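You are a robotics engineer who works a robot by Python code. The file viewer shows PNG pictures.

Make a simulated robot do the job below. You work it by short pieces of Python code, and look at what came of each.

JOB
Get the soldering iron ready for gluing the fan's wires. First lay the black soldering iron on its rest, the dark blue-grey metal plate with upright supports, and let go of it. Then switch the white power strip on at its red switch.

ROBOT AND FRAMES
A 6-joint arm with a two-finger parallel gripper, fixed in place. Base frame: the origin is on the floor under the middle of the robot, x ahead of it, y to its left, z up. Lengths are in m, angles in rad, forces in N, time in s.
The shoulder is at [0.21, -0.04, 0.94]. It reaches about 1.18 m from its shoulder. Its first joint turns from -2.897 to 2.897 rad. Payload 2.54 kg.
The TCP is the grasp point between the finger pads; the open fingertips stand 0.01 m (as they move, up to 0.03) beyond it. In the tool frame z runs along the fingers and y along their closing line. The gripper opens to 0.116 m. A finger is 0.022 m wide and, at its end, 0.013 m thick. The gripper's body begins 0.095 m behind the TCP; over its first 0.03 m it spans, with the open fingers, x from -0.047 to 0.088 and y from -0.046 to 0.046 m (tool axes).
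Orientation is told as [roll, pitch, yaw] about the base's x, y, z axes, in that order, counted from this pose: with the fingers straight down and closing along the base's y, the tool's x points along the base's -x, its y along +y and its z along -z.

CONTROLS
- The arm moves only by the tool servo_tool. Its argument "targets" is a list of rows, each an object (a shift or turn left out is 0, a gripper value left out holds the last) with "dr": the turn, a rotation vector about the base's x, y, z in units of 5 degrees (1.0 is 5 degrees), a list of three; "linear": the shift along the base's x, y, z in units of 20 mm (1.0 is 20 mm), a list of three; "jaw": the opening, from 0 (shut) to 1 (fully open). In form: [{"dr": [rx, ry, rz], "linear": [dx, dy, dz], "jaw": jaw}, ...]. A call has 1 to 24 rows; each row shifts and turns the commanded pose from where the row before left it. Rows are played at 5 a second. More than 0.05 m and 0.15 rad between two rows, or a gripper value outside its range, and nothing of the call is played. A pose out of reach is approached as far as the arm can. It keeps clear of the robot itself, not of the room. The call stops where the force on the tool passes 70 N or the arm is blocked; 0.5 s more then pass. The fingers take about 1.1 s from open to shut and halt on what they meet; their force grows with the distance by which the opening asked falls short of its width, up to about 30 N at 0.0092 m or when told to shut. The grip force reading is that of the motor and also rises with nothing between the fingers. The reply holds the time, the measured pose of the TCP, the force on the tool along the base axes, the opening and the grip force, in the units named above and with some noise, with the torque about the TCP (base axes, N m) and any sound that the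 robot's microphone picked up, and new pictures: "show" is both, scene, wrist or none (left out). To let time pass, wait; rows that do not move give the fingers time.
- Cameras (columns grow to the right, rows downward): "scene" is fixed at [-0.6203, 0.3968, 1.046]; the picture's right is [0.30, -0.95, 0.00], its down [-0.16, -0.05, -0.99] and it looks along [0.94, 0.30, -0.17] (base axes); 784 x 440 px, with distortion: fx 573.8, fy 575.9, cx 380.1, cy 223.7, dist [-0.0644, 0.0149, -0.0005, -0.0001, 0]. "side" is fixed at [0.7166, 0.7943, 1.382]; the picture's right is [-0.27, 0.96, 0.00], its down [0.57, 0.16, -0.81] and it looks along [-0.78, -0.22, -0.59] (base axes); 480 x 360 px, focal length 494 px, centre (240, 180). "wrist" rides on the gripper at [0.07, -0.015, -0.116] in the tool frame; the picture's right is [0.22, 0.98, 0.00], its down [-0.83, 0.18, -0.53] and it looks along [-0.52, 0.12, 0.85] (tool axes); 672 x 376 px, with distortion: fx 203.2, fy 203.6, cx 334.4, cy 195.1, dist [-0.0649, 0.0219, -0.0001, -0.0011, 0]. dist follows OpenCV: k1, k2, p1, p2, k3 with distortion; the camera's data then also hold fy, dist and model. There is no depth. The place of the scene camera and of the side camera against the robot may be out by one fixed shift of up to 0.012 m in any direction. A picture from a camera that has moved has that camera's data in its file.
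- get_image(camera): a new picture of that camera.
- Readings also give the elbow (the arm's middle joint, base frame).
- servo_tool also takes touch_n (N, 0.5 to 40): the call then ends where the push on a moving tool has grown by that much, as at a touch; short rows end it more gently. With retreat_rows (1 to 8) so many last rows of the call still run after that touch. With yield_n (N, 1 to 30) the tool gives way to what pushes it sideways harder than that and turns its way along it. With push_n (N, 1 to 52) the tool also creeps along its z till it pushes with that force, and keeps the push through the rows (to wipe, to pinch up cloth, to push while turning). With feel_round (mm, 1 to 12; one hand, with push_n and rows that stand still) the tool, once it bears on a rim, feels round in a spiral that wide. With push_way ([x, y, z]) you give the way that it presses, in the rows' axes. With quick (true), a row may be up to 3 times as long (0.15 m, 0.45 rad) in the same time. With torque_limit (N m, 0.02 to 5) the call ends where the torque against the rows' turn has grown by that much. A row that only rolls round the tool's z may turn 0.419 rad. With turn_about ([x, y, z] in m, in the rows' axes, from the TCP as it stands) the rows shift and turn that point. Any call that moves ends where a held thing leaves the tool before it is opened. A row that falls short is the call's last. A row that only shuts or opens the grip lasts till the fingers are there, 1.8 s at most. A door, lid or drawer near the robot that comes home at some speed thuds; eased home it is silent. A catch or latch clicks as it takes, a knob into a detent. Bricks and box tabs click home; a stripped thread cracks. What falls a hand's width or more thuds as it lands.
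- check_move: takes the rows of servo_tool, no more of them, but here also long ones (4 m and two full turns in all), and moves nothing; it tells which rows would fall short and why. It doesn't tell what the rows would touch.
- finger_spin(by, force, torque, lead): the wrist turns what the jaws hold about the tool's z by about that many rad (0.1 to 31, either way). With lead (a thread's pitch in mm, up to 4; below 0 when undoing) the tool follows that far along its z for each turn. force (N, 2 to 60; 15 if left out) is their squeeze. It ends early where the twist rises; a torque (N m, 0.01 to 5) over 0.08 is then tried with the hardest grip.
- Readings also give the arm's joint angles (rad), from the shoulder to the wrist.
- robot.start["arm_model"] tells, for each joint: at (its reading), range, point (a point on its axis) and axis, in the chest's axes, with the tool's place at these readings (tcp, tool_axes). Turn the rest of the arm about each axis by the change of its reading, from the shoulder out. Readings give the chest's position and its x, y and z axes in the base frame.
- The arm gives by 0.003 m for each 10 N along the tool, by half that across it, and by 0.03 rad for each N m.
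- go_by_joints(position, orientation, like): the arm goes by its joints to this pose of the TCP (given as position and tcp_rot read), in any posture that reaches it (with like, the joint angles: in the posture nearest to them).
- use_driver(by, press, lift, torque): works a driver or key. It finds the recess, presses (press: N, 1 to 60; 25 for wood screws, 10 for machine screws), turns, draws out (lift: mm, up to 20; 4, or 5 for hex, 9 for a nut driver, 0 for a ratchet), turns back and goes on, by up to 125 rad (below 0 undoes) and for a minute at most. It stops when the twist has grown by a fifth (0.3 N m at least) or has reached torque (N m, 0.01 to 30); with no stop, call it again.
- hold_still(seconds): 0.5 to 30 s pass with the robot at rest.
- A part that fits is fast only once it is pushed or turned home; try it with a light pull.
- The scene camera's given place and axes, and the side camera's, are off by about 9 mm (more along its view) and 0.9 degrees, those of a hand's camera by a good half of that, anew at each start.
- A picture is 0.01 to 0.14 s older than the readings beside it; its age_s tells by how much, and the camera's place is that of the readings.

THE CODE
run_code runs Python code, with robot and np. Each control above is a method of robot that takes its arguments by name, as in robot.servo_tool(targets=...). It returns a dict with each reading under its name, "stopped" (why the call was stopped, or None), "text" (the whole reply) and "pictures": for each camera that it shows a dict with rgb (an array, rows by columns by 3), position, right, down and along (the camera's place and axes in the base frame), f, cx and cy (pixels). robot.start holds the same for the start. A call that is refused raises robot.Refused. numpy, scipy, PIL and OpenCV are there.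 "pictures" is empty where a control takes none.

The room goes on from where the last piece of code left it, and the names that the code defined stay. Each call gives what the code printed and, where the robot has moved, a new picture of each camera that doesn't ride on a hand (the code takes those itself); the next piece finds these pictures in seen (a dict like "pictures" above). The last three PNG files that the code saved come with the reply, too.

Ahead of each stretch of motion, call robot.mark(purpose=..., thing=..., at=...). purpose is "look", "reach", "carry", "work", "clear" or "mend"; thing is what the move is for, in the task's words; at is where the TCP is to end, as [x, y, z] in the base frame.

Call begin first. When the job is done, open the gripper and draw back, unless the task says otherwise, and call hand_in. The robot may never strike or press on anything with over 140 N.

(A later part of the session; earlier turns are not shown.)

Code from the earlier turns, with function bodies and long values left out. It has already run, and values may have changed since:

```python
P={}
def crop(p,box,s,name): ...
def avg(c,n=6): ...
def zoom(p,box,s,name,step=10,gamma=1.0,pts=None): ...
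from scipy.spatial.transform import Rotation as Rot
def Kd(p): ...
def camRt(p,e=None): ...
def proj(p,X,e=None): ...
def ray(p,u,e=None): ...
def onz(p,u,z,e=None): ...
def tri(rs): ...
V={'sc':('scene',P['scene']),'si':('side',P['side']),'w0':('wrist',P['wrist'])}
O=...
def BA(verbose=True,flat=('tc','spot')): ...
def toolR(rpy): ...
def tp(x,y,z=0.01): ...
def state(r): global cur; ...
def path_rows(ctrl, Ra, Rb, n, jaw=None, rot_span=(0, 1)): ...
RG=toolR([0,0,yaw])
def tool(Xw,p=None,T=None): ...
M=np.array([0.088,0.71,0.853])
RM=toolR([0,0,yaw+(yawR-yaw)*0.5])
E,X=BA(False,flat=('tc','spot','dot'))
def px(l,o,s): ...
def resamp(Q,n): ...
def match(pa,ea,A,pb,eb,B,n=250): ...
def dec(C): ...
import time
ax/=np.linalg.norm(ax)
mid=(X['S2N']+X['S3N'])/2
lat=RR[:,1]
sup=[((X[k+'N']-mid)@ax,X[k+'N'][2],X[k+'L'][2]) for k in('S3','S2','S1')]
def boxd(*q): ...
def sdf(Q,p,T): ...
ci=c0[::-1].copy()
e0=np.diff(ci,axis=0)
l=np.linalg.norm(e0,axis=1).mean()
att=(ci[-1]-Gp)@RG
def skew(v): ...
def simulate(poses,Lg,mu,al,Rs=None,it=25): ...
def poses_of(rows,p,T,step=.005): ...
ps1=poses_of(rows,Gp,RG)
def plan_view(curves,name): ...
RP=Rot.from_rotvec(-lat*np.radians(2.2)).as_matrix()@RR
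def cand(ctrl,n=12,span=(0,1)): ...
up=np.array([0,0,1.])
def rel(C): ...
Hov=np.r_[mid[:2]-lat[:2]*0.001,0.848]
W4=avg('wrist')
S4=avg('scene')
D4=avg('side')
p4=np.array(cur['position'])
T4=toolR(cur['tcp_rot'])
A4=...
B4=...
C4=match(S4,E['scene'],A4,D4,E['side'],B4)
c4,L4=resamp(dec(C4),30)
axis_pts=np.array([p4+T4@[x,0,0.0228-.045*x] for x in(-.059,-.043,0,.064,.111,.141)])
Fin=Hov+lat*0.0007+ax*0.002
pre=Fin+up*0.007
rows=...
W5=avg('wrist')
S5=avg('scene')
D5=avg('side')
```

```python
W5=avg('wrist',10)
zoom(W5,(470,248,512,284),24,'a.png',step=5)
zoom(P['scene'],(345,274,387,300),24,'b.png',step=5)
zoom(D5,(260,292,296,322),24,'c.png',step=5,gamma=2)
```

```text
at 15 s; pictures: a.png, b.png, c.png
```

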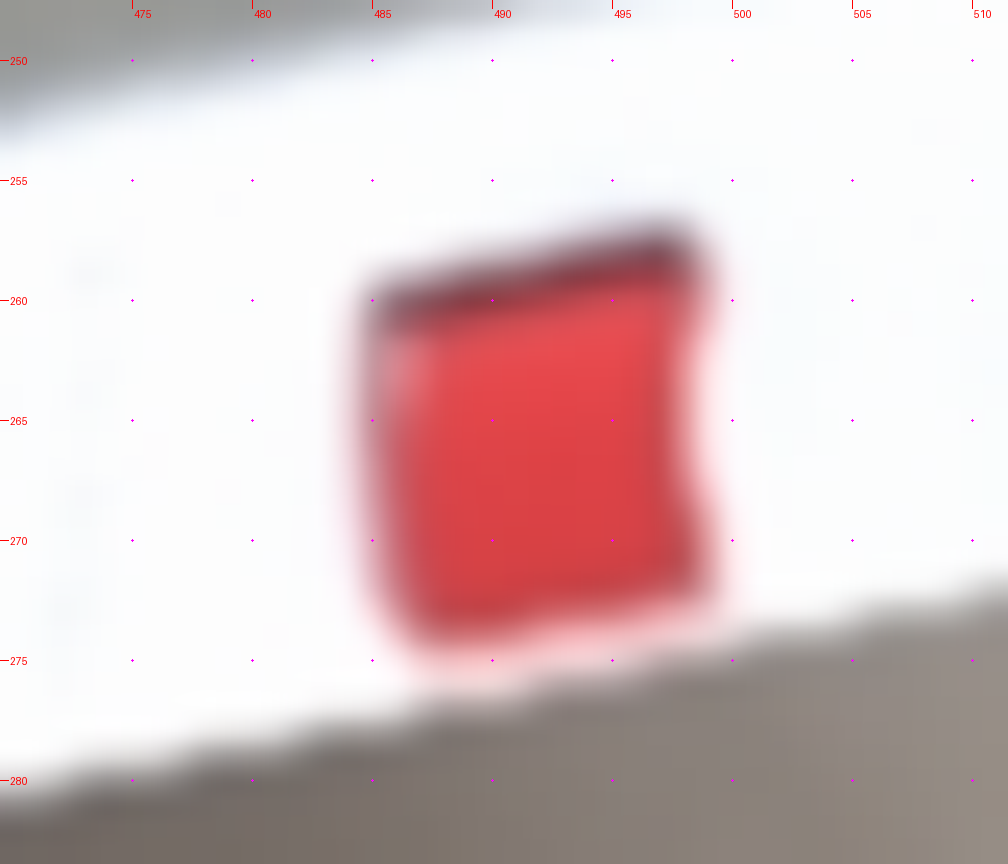

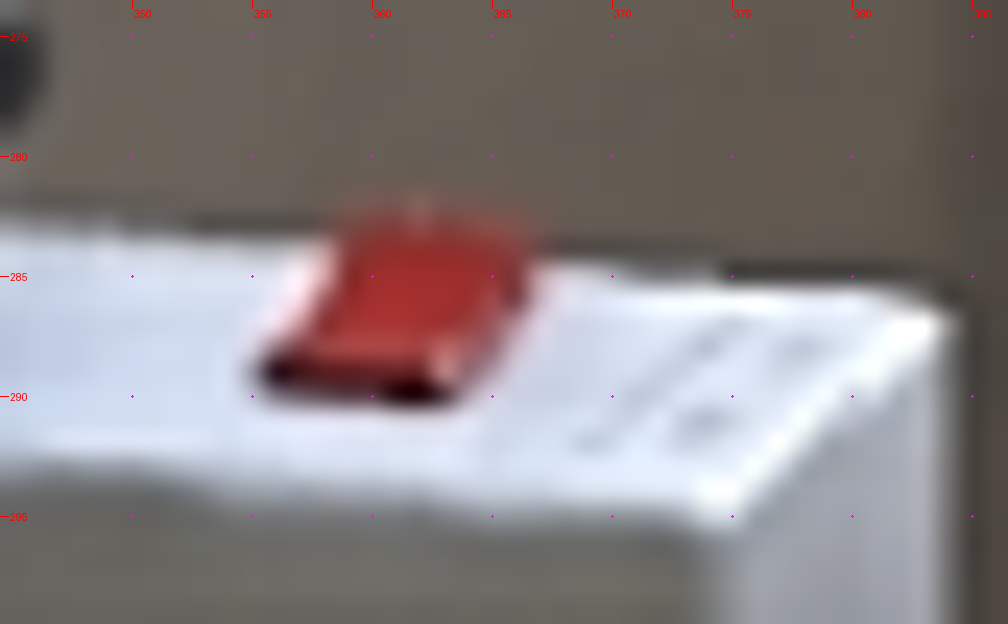

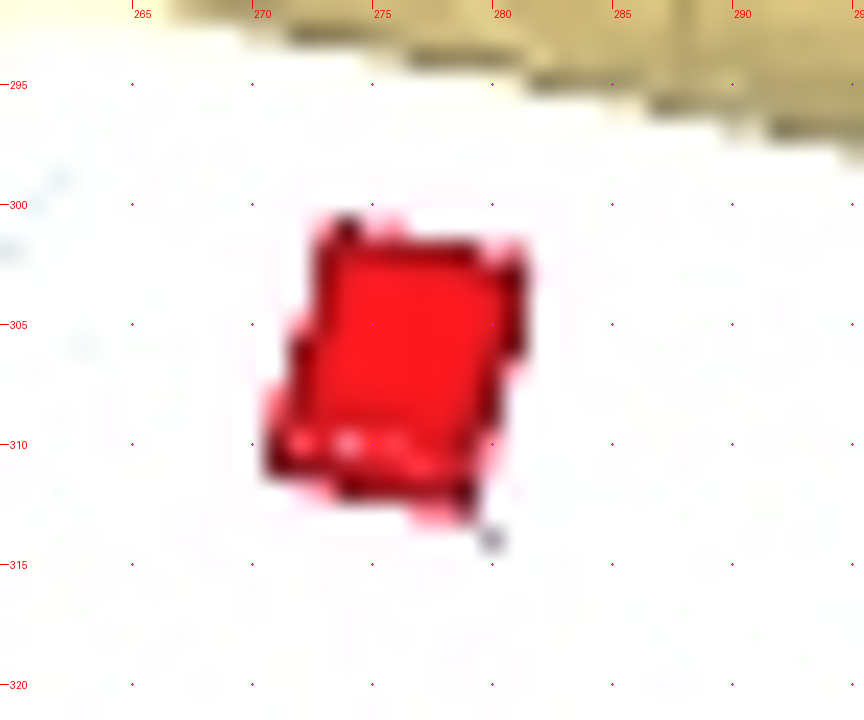

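```python
V['w5']=('wrist',W5)
O['swNR']=dict(sc=(363.3,288.7),si=(273.2,300.8),w5=(485.8,261.3))
O['swNL']=dict(sc=(355.3,288.1),si=(281.7,302.3),w5=(499,258.8))
O['swFR']=dict(sc=(366.7,283),si=(270.7,309.3),w5=(487,275))
O['swFL']=dict(sc=(358.7,282.5),si=(279.6,311),w5=(499.3,272.5))
O['sw']['w5']=(492,266.5);O['S2R']['w5']=(310.5,141.5);O['S2L']['w5']=(376.5,153.8);O['tc']['w5']=(350,283.8)
O['stripN']=dict(sc=(374.5,294.7),si=(259,291),w5=(461.3,254.3));O['stripF']=dict(sc=(384,286),si=(251,316.5),w5=(461.5,282))
Xr=dict(X)
E,X=BA(False,flat=('tc','spot','dot'))
for n in O:
    if 'w5' in O[n] or n in('e1','h1a','h2b'): print(n,X[n].round(4),{v:(proj(V[v][1],X[n],E[V[v][0]])[0]-u).round(1).tolist() for v,u in O[n].items()})
print('plug edge',onz(D5,(296.5,311),.808,E['side']))
```

```text
S2L [0.0636 0.6069 0.8013] {'sc': [0.3, 0.1], 'si': [0.3, 0.4], 'w0': [0.1, 0.3], 'w3': [-0.3, 0.1], 'w5': [0.1, -0.1]}
S2R [0.0418 0.569  0.8013] {'sc': [0.4, -0.0], 'si': [-0.4, -0.2], 'w0': [-0.5, -0.1], 'w3': [-0.5, 0.0], 'w5': [0.8, -0.1]}
sw [0.2406 0.7031 0.7913] {'sc': [-0.0, 0.5], 'si': [-0.2, 0.0], 'w0': [-0.2, 0.3], 'w1': [-0.2, 0.2], 'w5': [0.4, -0.0]}
tc [0.2718 0.5297 0.7578] {'sc': [0.3, -0.4], 'si': [0.0, -0.1], 'w0': [0.1, -0.2], 'w3': [-0.1, 0.3], 'w5': [0.4, -0.2]}
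e1 [0.2234 0.8084 0.7877] {'sc': [-0.3, -0.6], 'si': [-0.0, 0.1], 'w0': [-0.2, 0.3], 'w1': [-0.4, -0.2]}
h1a [0.2429 0.7975 0.7877] {'sc': [0.2, -0.1], 'si': [0.0, -0.0], 'w0': [0.2, 0.4], 'w1': [-0.2, -0.2]}
h2b [0.2422 0.875  0.7877] {'sc': [-0.2, -0.5], 'si': [0.1, -0.0], 'w0': [-0.2, 0.5], 'w1': [-0.3, -0.2]}
swNR [0.2301 0.696  0.7903] {'sc': [-0.2, 0.4], 'si': [-0.5, -0.0], 'w5': [0.3, 0.1]}
swNL [0.2298 0.7094 0.7905] {'sc': [0.1, 0.2], 'si': [-0.2, 0.0], 'w5': [0.2, 0.0]}
swFR [0.2503 0.6967 0.7946] {'sc': [-0.0, 0.4], 'si': [-0.3, -0.0], 'w5': [0.3, 0.1]}
swFL [0.2499 0.7101 0.7946] {'sc': [0.4, 0.3], 'si': [-0.3, 0.0], 'w5': [0.5, -0.1]}
stripN [0.2134 0.6708 0.7868] {'sc': [0.0, 0.5], 'si': [0.1, -0.1], 'w5': [0.0, 0.3]}
stripF [0.2657 0.6714 0.7885] {'sc': [-0.1, -0.3], 'si': [0.2, 0.0], 'w5': [-0.3, -0.0]}
plug edge [0.25428364 0.73570137 0.808     ]
at 15 s; pictures: none, as the robot has not moved
```

```python
p5=np.array(cur['position'])
robot.mark(purpose='clear',thing='black soldering iron',at=(p5+up*.05).tolist())
state(robot.servo_tool(targets=[dict(jaw=0.3)]))
W6=avg('wrist');S6=avg('scene');D6=avg('side')
zoom(S6,(310,280,490,410),8,'a.png',gamma=.8)
zoom(D6,(165,140,295,255),10,'b.png')
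zoom(W6,(230,0,560,290),4,'c.png',gamma=.8,step=20)
```

```text
clock: 16.0
position: [0.0722, 0.575, 0.819]
tcp_rot: [-0.005, -0.042, -0.531]
ft_force: [-0.8, -0.1, 0.1]
mean force: [-0.07, 0.38, -0.15]
wrist_torque: [-0.03, 0.0, 0.02]
finger_gap: 0.0348
finger_force: 0.1
joint angles: [-1.803, 0.555, 0.0, 2.267, -0.026, 1.6, 2.334]
elbow: [0.1548, 0.1884, 1.319]
joints allow a turn about the tool's z of: [0.524, -5.236]
chest position: [0.2108, 0.002, 0.94]
chest axes: [[1.0, 0.0, -0.0003], [0.0, 1.0, -0.0015], [0.0003, 0.0015, 1.0]]
at 16 s; pictures: scene, side, a.png, b.png, c.png
```

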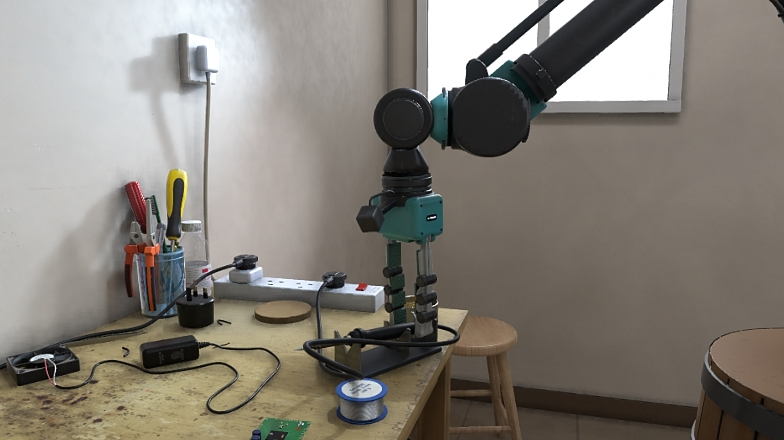

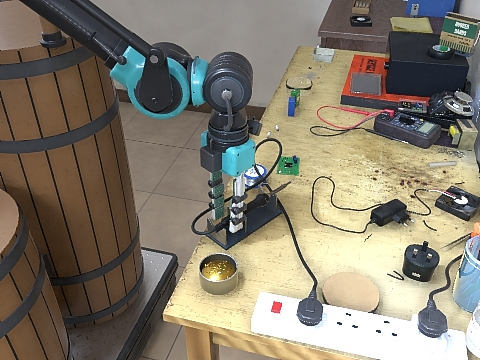

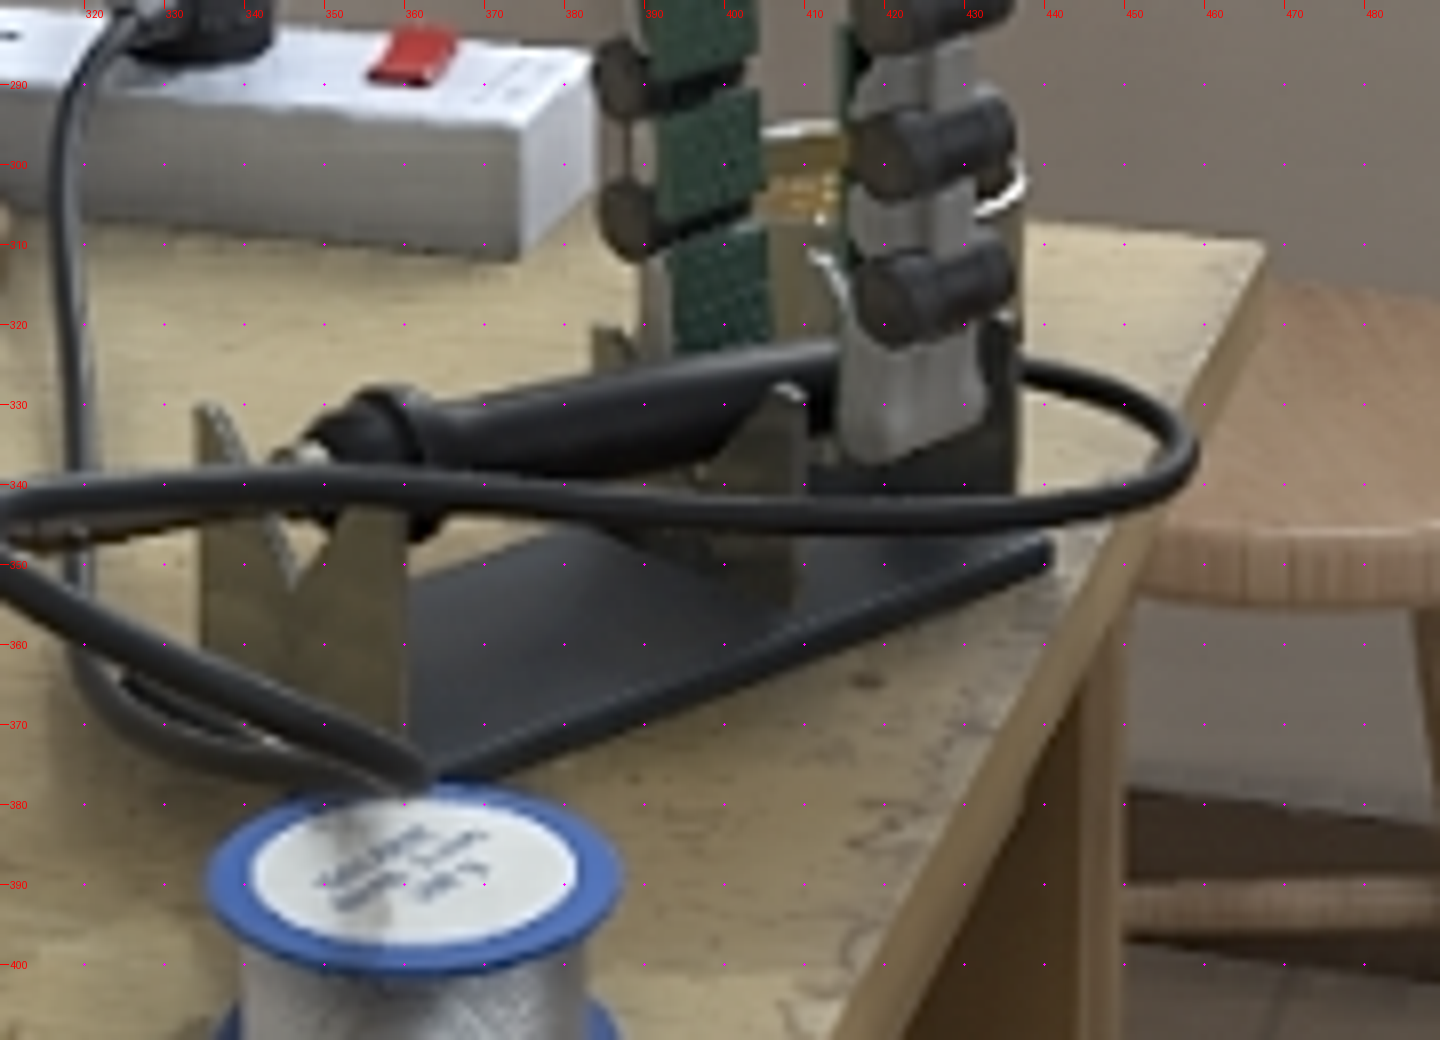

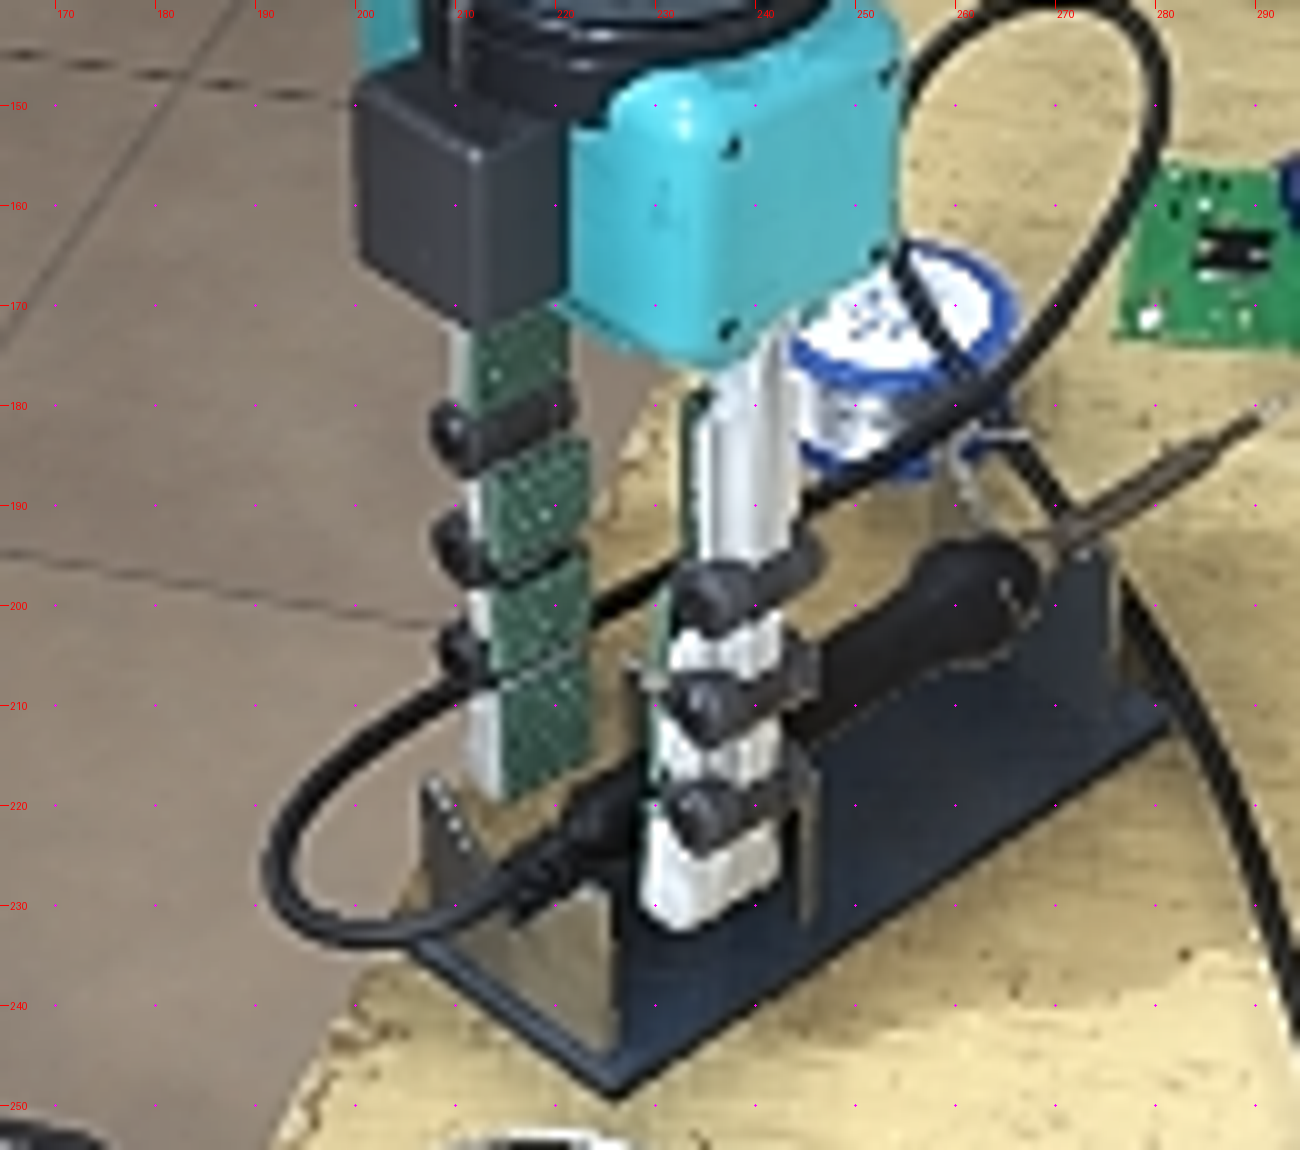

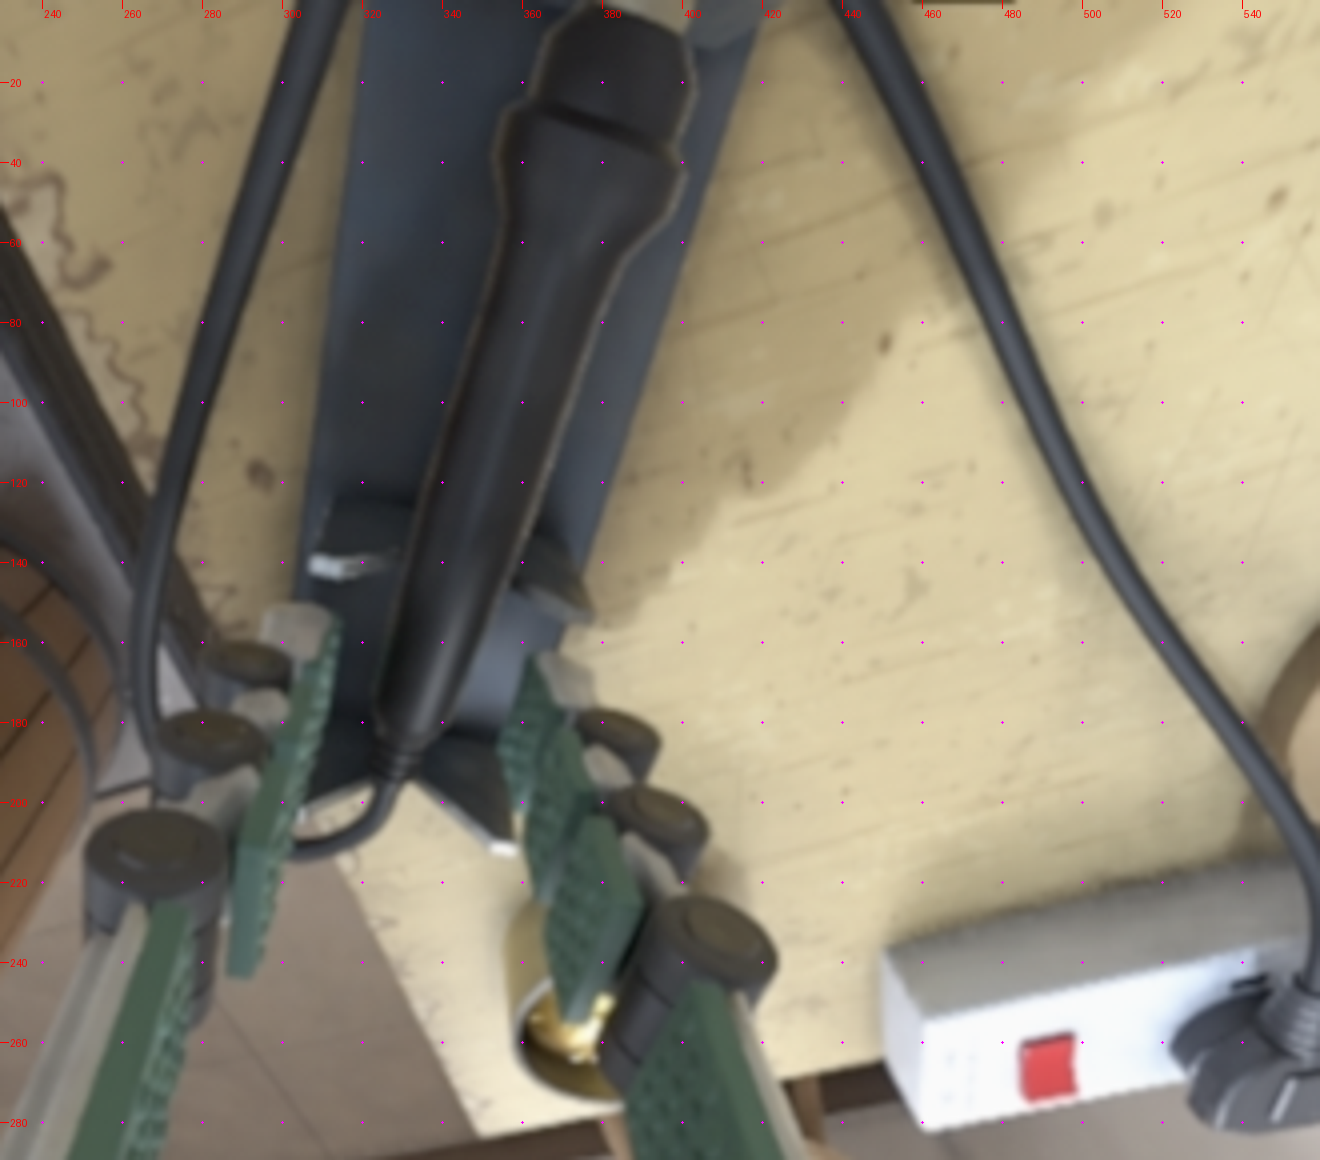

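```python
time.sleep(2)
S7=avg('scene');D7=avg('side');W7=avg('wrist')
print([ (np.abs(a['rgb'].astype(int)-b['rgb']).max(2)>25).sum() for a,b in[(S6,S7),(D6,D7),(W6,W7)]])
zoom(S7,(285,310,385,390),14,'a.png',gamma=.7)
zoom(D7,(240,165,305,220),20,'b.png',gamma=.7)
zoom(W7,(280,0,480,220),6,'c.png',gamma=.6,step=20)
```

```text
[np.int64(0), np.int64(0), np.int64(0)]
at 16 s; pictures: a.png, b.png, c.png
```

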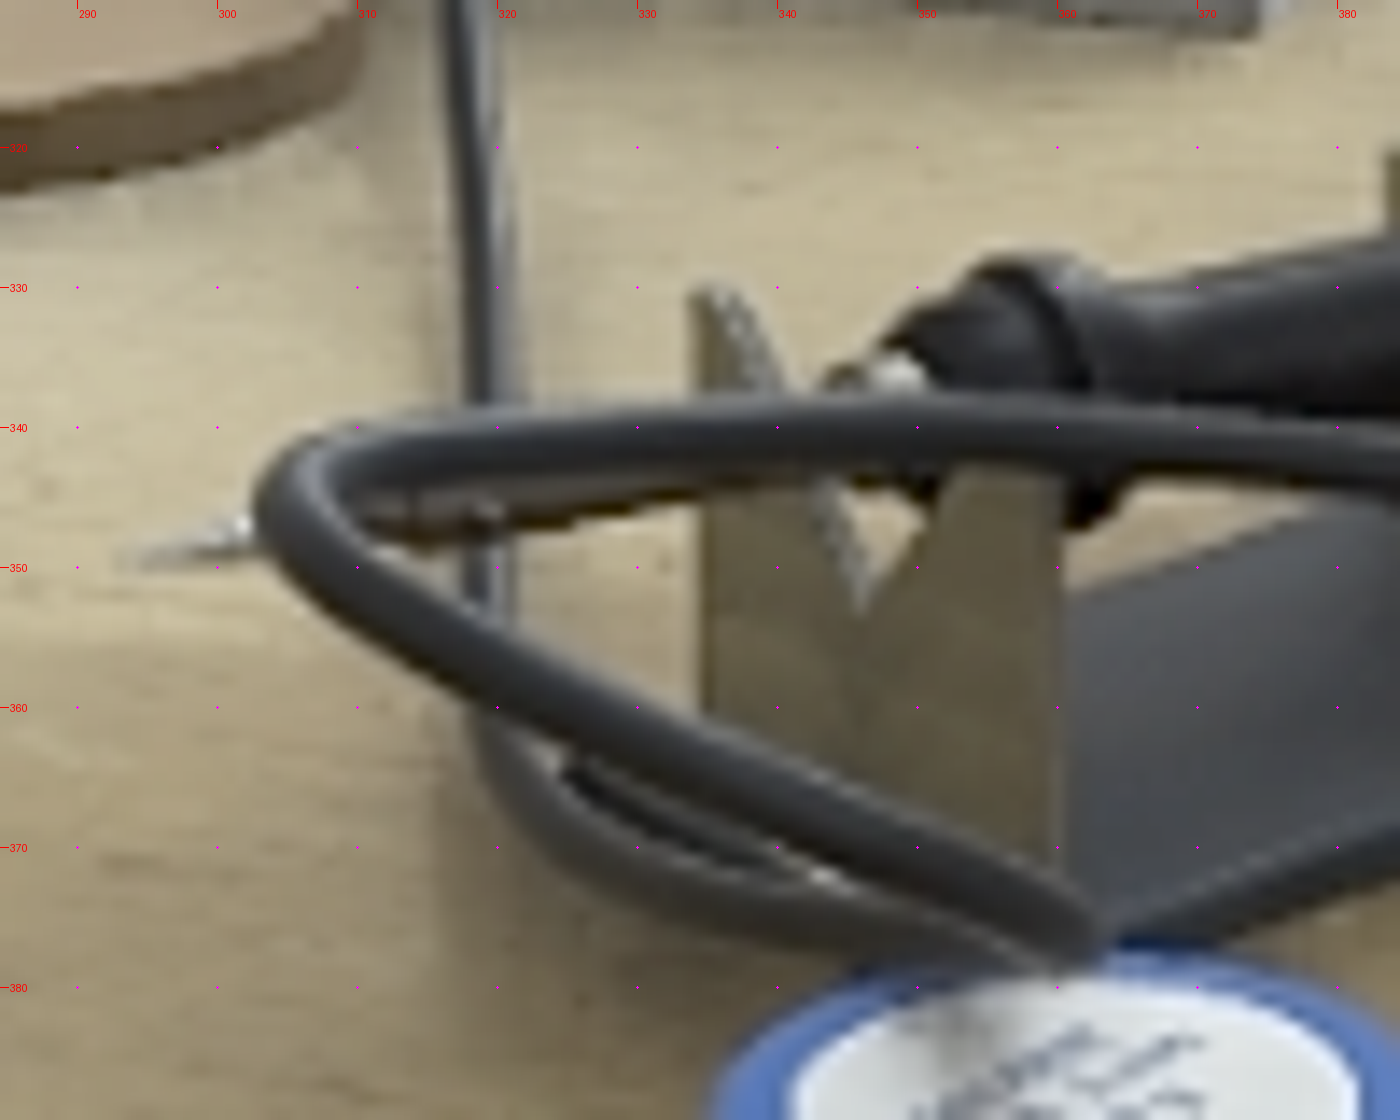

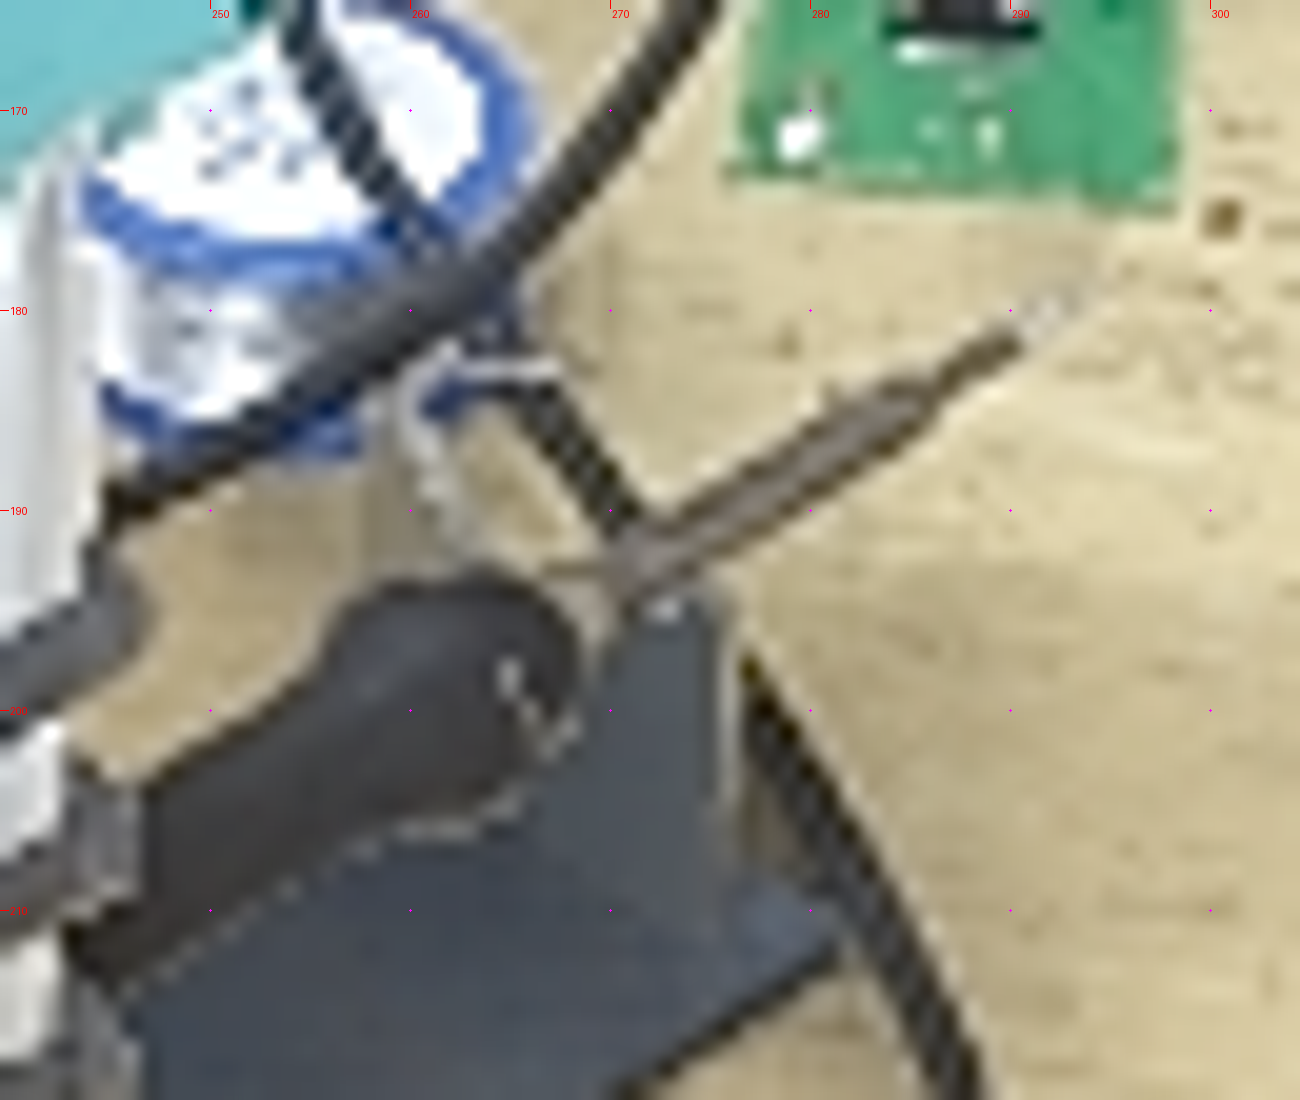

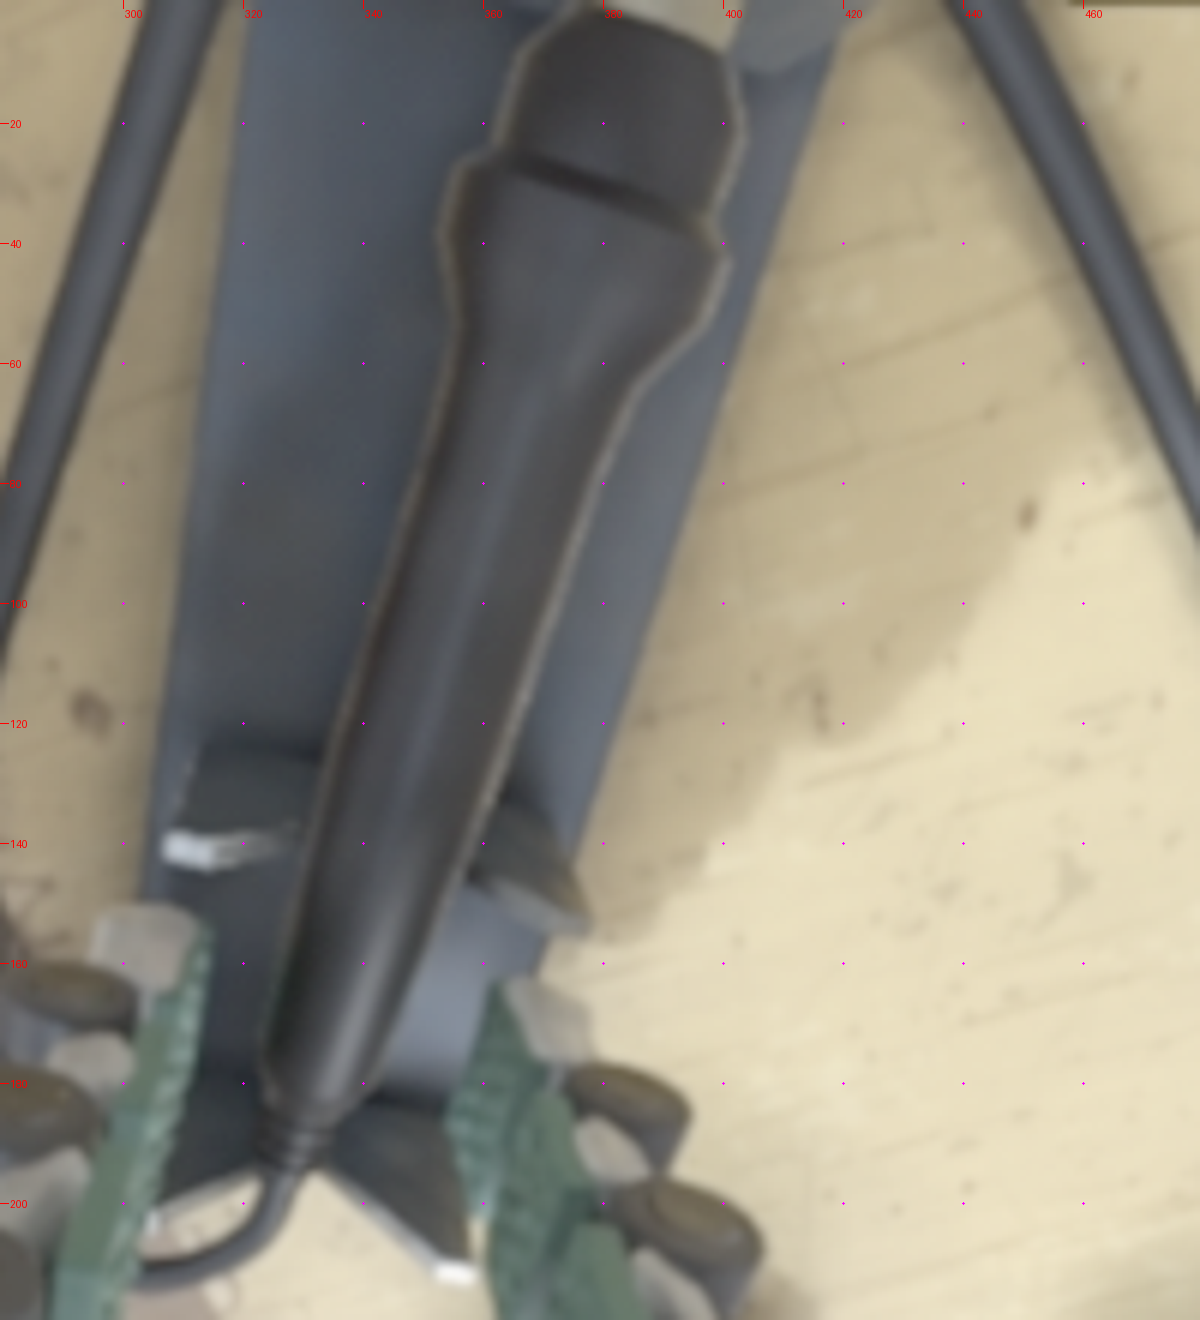

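```python
tip7=tri([ray(S7,(292.5,350),E['scene']),ray(D7,(295.5,178),E['side'])])
nut7=tri([ray(S7,(346.5,339.5),E['scene']),ray(D7,(267.5,195.5),E['side'])])
rear7=tri([ray(W7,(332.5,181),E['wrist']),ray(D7,(222.5,222.5),E['side'])])
print(rel(np.array([tip7,nut7,rear7])).round(4))
tip5=tri([ray(S5,(324,350.5),E['scene']),ray(D5,(279,186),E['side'])]);print('before',rel(tip5[None]).round(4))
print(rel(np.array([X[k] for k in('S1N','S2N','S3N')])).round(4))
A7=np.array([(429,325),(437,325.8),(448,328),(456,332.5),(457,337.5),(450,341.5),(435,343.7),(415,344.2),(395,343.2),(370,340.8),(345,340),(320,341.2),(308,342.8),(305,346.5),(310,352),(322,358.5),(340,367),(355,374),(361,378),(355,378.7),(343,376.2),(330,373.3),(322,368),(319.3,358),(319,340),(318,320),(317.5,305),(319.5,291),(325,282.5)])
B7=np.vstack([px([(505,887),(440,920),(370,936),(305,920),(276,875),(300,810),(370,745),(460,688),(600,610),(800,505),(950,420),(1040,345),(1115,235),(1158,120),(1140,35),(1080,0),(1000,15),(930,70),(895,160),(905,265),(960,360),(1030,470),(1130,595),(1200,730),(1290,940)],(165,140),10),px([(815,645),(860,715),(878,755),(872,795)],(140,130),5)])
C7=match(S7,E['scene'],A7,D7,E['side'],B7);c7,L7=resamp(dec(C7),30);print(L7);print(rel(c7).round(3))
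plan_view([c7,np.array([tip7,nut7,rear7]),c4],'a.png')
```

```text
[[ 0.1769  0.0109  0.8037]
 [ 0.1018  0.006   0.7983]
 [-0.0065 -0.0021  0.7909]]
before [[ 1.411e-01 -4.000e-04  7.968e-01]]
[[ 1.063e-01 -0.000e+00  7.858e-01]
 [ 2.470e-02 -1.000e-04  7.793e-01]
 [-2.530e-02 -2.000e-04  7.806e-01]]
0.8156811291563603
[[-0.026 -0.005  0.789]
 [-0.049 -0.016  0.784]
 [-0.046 -0.043  0.782]
 [-0.022 -0.056  0.782]
 [ 0.006 -0.054  0.785]
 [ 0.033 -0.049  0.79 ]
 [ 0.06  -0.041  0.796]
 [ 0.086 -0.033  0.803]
 [ 0.112 -0.026  0.809]
 [ 0.139 -0.026  0.816]
 [ 0.166 -0.032  0.824]
 [ 0.19  -0.043  0.831]
 [ 0.208 -0.063  0.836]
 [ 0.211 -0.09   0.835]
 [ 0.192 -0.105  0.823]
 [ 0.17  -0.098  0.807]
 [ 0.157 -0.078  0.793]
 [ 0.149 -0.052  0.784]
 [ 0.143 -0.026  0.776]
 [ 0.136  0.     0.769]
 [ 0.126  0.026  0.764]
 [ 0.111  0.05   0.763]
 [ 0.095  0.073  0.766]
 [ 0.079  0.095  0.767]
 [ 0.063  0.118  0.765]
 [ 0.047  0.141  0.767]
 [ 0.032  0.163  0.775]
 [ 0.017  0.184  0.786]
 [-0.001  0.204  0.796]
 [-0.023  0.219  0.803]]
at 16 s; pictures: a.png
```

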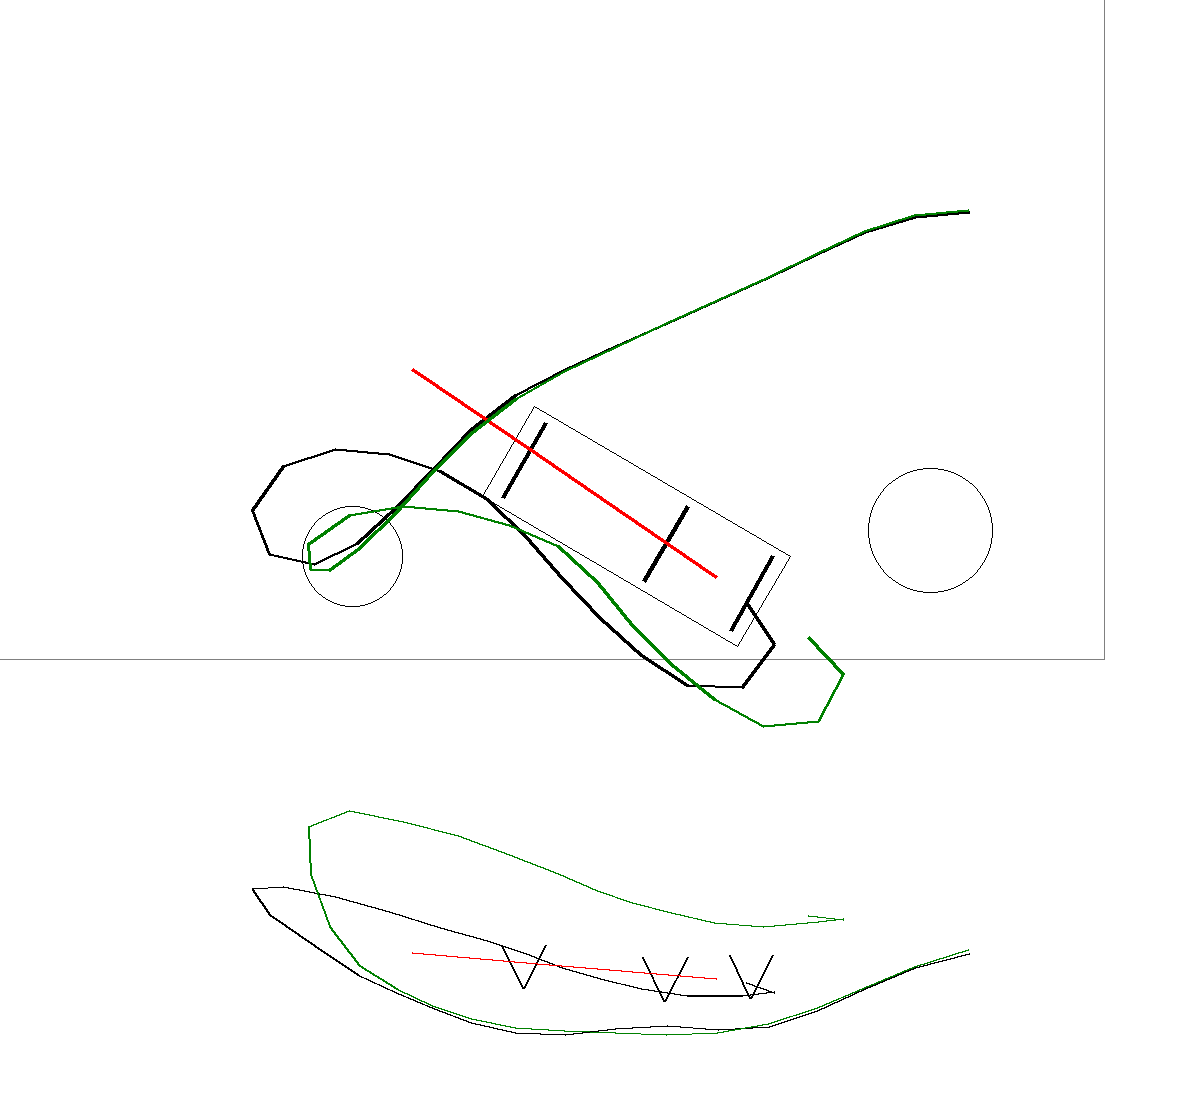

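```python
def wrench(Rs,p,T,Lg):
    e=np.einsum('nij,nj->ni',Rs,e0);end=p+T@att
    F=3e3*(ci[0]+e.sum(0)-end)
    Mo=-(Lg**3/l)*Rs[-1]@Rot.from_matrix(Rs[-1].T@T@RG.T).as_rotvec()
    B=np.array([ax,lat,up]);c=p+T@[0.025,0,.022]
    return B@F,B@(Mo+np.cross(end-c,F))
rows2=path_rows([M,[.065,.67,.89],[.055,.565,.895],Hov],RM,RP,12,rot_span=(0,.85))
rows2low=path_rows([M,[.03,.67,.87],[.02,.565,.87],Hov],RM,RP,12,rot_span=(0,.85))
Seat=np.r_[mid[:2],.816]
st={}
for par in [(.165,.7,1),(.18,1.,1),(.2,.7,1),(.22,.7,1)]:
    Rs,out=simulate(ps1,*par,it=20)
    Rs,out=simulate(poses_of(rows2low,M,RM,.002),*par,Rs=Rs,it=25)
    print(par,'hover err',np.sqrt(((out[-1]-c4[::-1])**2).mean(0)).round(4))
    Rs,out=simulate(poses_of(path_rows([Hov,Seat],RP,RP,4),Hov,RP,.002)+[(Seat,RP)]*3,*par,Rs=Rs,it=40)
    print('  seat',[w.round(4) for w in wrench(Rs,Seat,RP,par[0])])
    S2_=Seat+ax*.036
    Rs,out=simulate(poses_of(path_rows([Seat,S2_],RP,RP,4),Seat,RP,.002)+[(S2_,RP)]*3,*par,Rs=Rs,it=40)
    print('  slid',[w.round(4) for w in wrench(Rs,S2_,RP,par[0])],np.sqrt(((out[-1]-c7[::-1])**2).mean(0)).round(4))
    st[par]=(Rs,out[-1])
plan_view([c7]+[v[1] for v in st.values()],'a.png')
```

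```text
(0.165, 0.7, 1) hover err [0.0144 0.0103 0.0167]
  seat [array([ 0.6589, -0.0306, -0.0664]), array([-0.0127,  0.0229, -0.0442])]
  slid [array([ 0.6801,  0.0878, -0.1121]), array([-0.0088,  0.0208, -0.0378])] [0.0077 0.0125 0.0125]
(0.18, 1.0, 1) hover err [0.0141 0.0102 0.0158]
  seat [array([ 0.8531, -0.0303, -0.0237]), array([-0.0142,  0.0234, -0.0569])]
  slid [array([ 0.7788,  0.122 , -0.0801]), array([-0.0098,  0.0211, -0.0451])] [0.0075 0.0109 0.0106]
(0.2, 0.7, 1) hover err [0.011  0.0244 0.0137]
  seat [array([1.4195, 0.2456, 0.021 ]), array([-0.0084,  0.0172, -0.0699])]
  slid [array([ 0.5127,  0.2266, -0.0793]), array([-0.0084,  0.0167, -0.0448])] [0.0151 0.0314 0.018 ]
(0.22, 0.7, 1) hover err [0.0109 0.0259 0.0117]
  seat [array([1.7259, 0.3514, 0.0942]), array([-0.0074,  0.0154, -0.0867])]
  slid [array([ 0.8103,  0.3502, -0.0706]), array([-0.0079,  0.0182, -0.0603])] [0.0147 0.0311 0.016 ]
at 16 s; pictures: a.png
```

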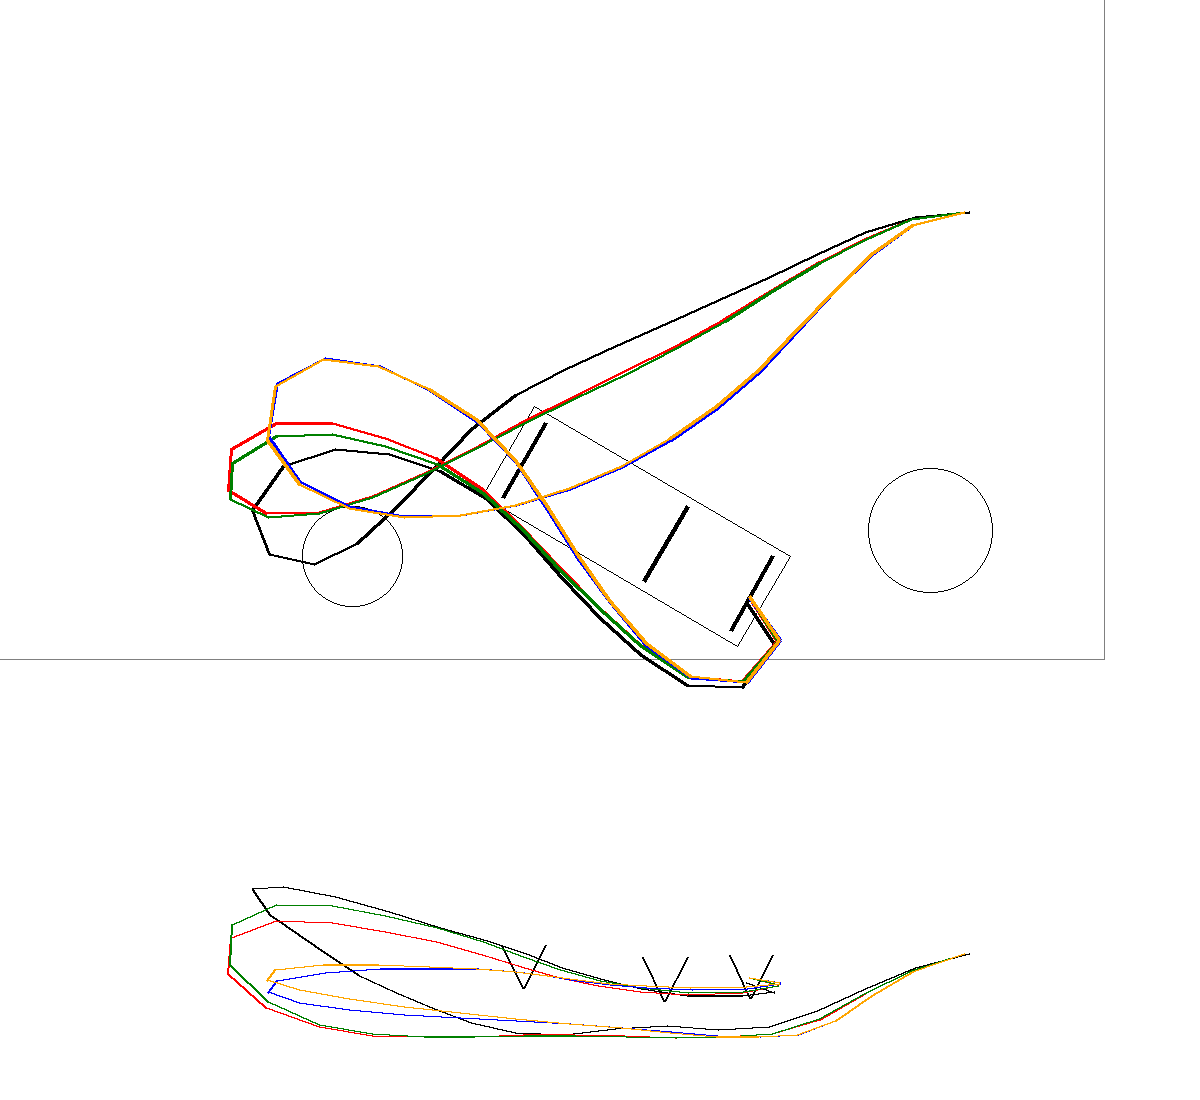

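```python
sdf_full=sdf
def sdf_nosup(Q,p,T):
    d=sdf_full(Q,p,T);return d[[0,6]]
def sdf_hard(Q,p,T):
    d=sdf_full(Q,p,T)
    z=Q[:,2];a=(Q-mid)@ax;b=(Q-mid)@lat
    for i,(s,zn,zt) in enumerate(sup): d[2+i]=2*(boxd(np.abs(a-s)-.005,np.abs(b)-.025,np.maximum(z-zt,((z-zn)*.02-np.abs(b)*.022)/.0297))-.003)
    return d
cur_=[]
for par in [(.165,.7,1),(.19,.7,1)]:
    sdf=sdf_nosup
    Rs,out=simulate(ps1+poses_of(path_rows([M,M+.1*up,Seat+.15*up,Seat+.06*up],RM,RP,12),M,RM,.004),*par,it=20)
    Rs,out=simulate(poses_of(path_rows([Seat+.06*up,Seat],RP,RP,4),Seat+.06*up,RP,.003)+[(Seat,RP)]*3,*par,Rs=Rs,it=30)
    print(par,'free',[w.round(4) for w in wrench(Rs,Seat,RP,par[0])]);cur_.append(out[-1])
sdf=sdf_hard
par=(.18,1.,1);R_now=st[par][0]
Now=Seat+ax*.036
R_now,out=simulate([(Now,RP)]*5,*par,Rs=R_now,it=30);cur_.append(out[-1])
for h,back in [(.08,.0),(.14,0),(.2,0),(.12,.05)]:
    top=Seat+h*up-ax*back
    ps=poses_of(path_rows([Now,Now+h*up,top],RP,RP,8)+path_rows([top,Seat+h*up,Seat],RP,RP,8),Now,RP,.003)+[(Seat,RP)]*3
    Rs,out=simulate(ps,*par,Rs=R_now,it=25);cur_.append(out[-1])
    print(h,back,[w.round(4) for w in wrench(Rs,Seat,RP,par[0])])
plan_view(cur_,'a.png')
```

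```text
(0.165, 0.7, 1) free [array([-0.0326,  0.2034, -0.1198]), array([-0.0157,  0.0061,  0.0099])]
(0.19, 0.7, 1) free [array([-0.0289,  0.2976, -0.106 ]), array([-0.0183,  0.006 ,  0.0128])]
0.08 0.0 [array([ 0.7958, -0.0173, -0.0261]), array([-0.014 ,  0.0235, -0.054 ])]
0.14 0 [array([ 0.7644,  0.0067, -0.0189]), array([-0.0127,  0.0223, -0.0517])]
0.2 0 [array([ 0.5178,  0.0525, -0.0957]), array([-0.0114,  0.0245, -0.0363])]
0.12 0.05 [array([ 0.512 ,  0.0568, -0.0966]), array([-0.0113,  0.0246, -0.0359])]
at 16 s; pictures: a.png
```

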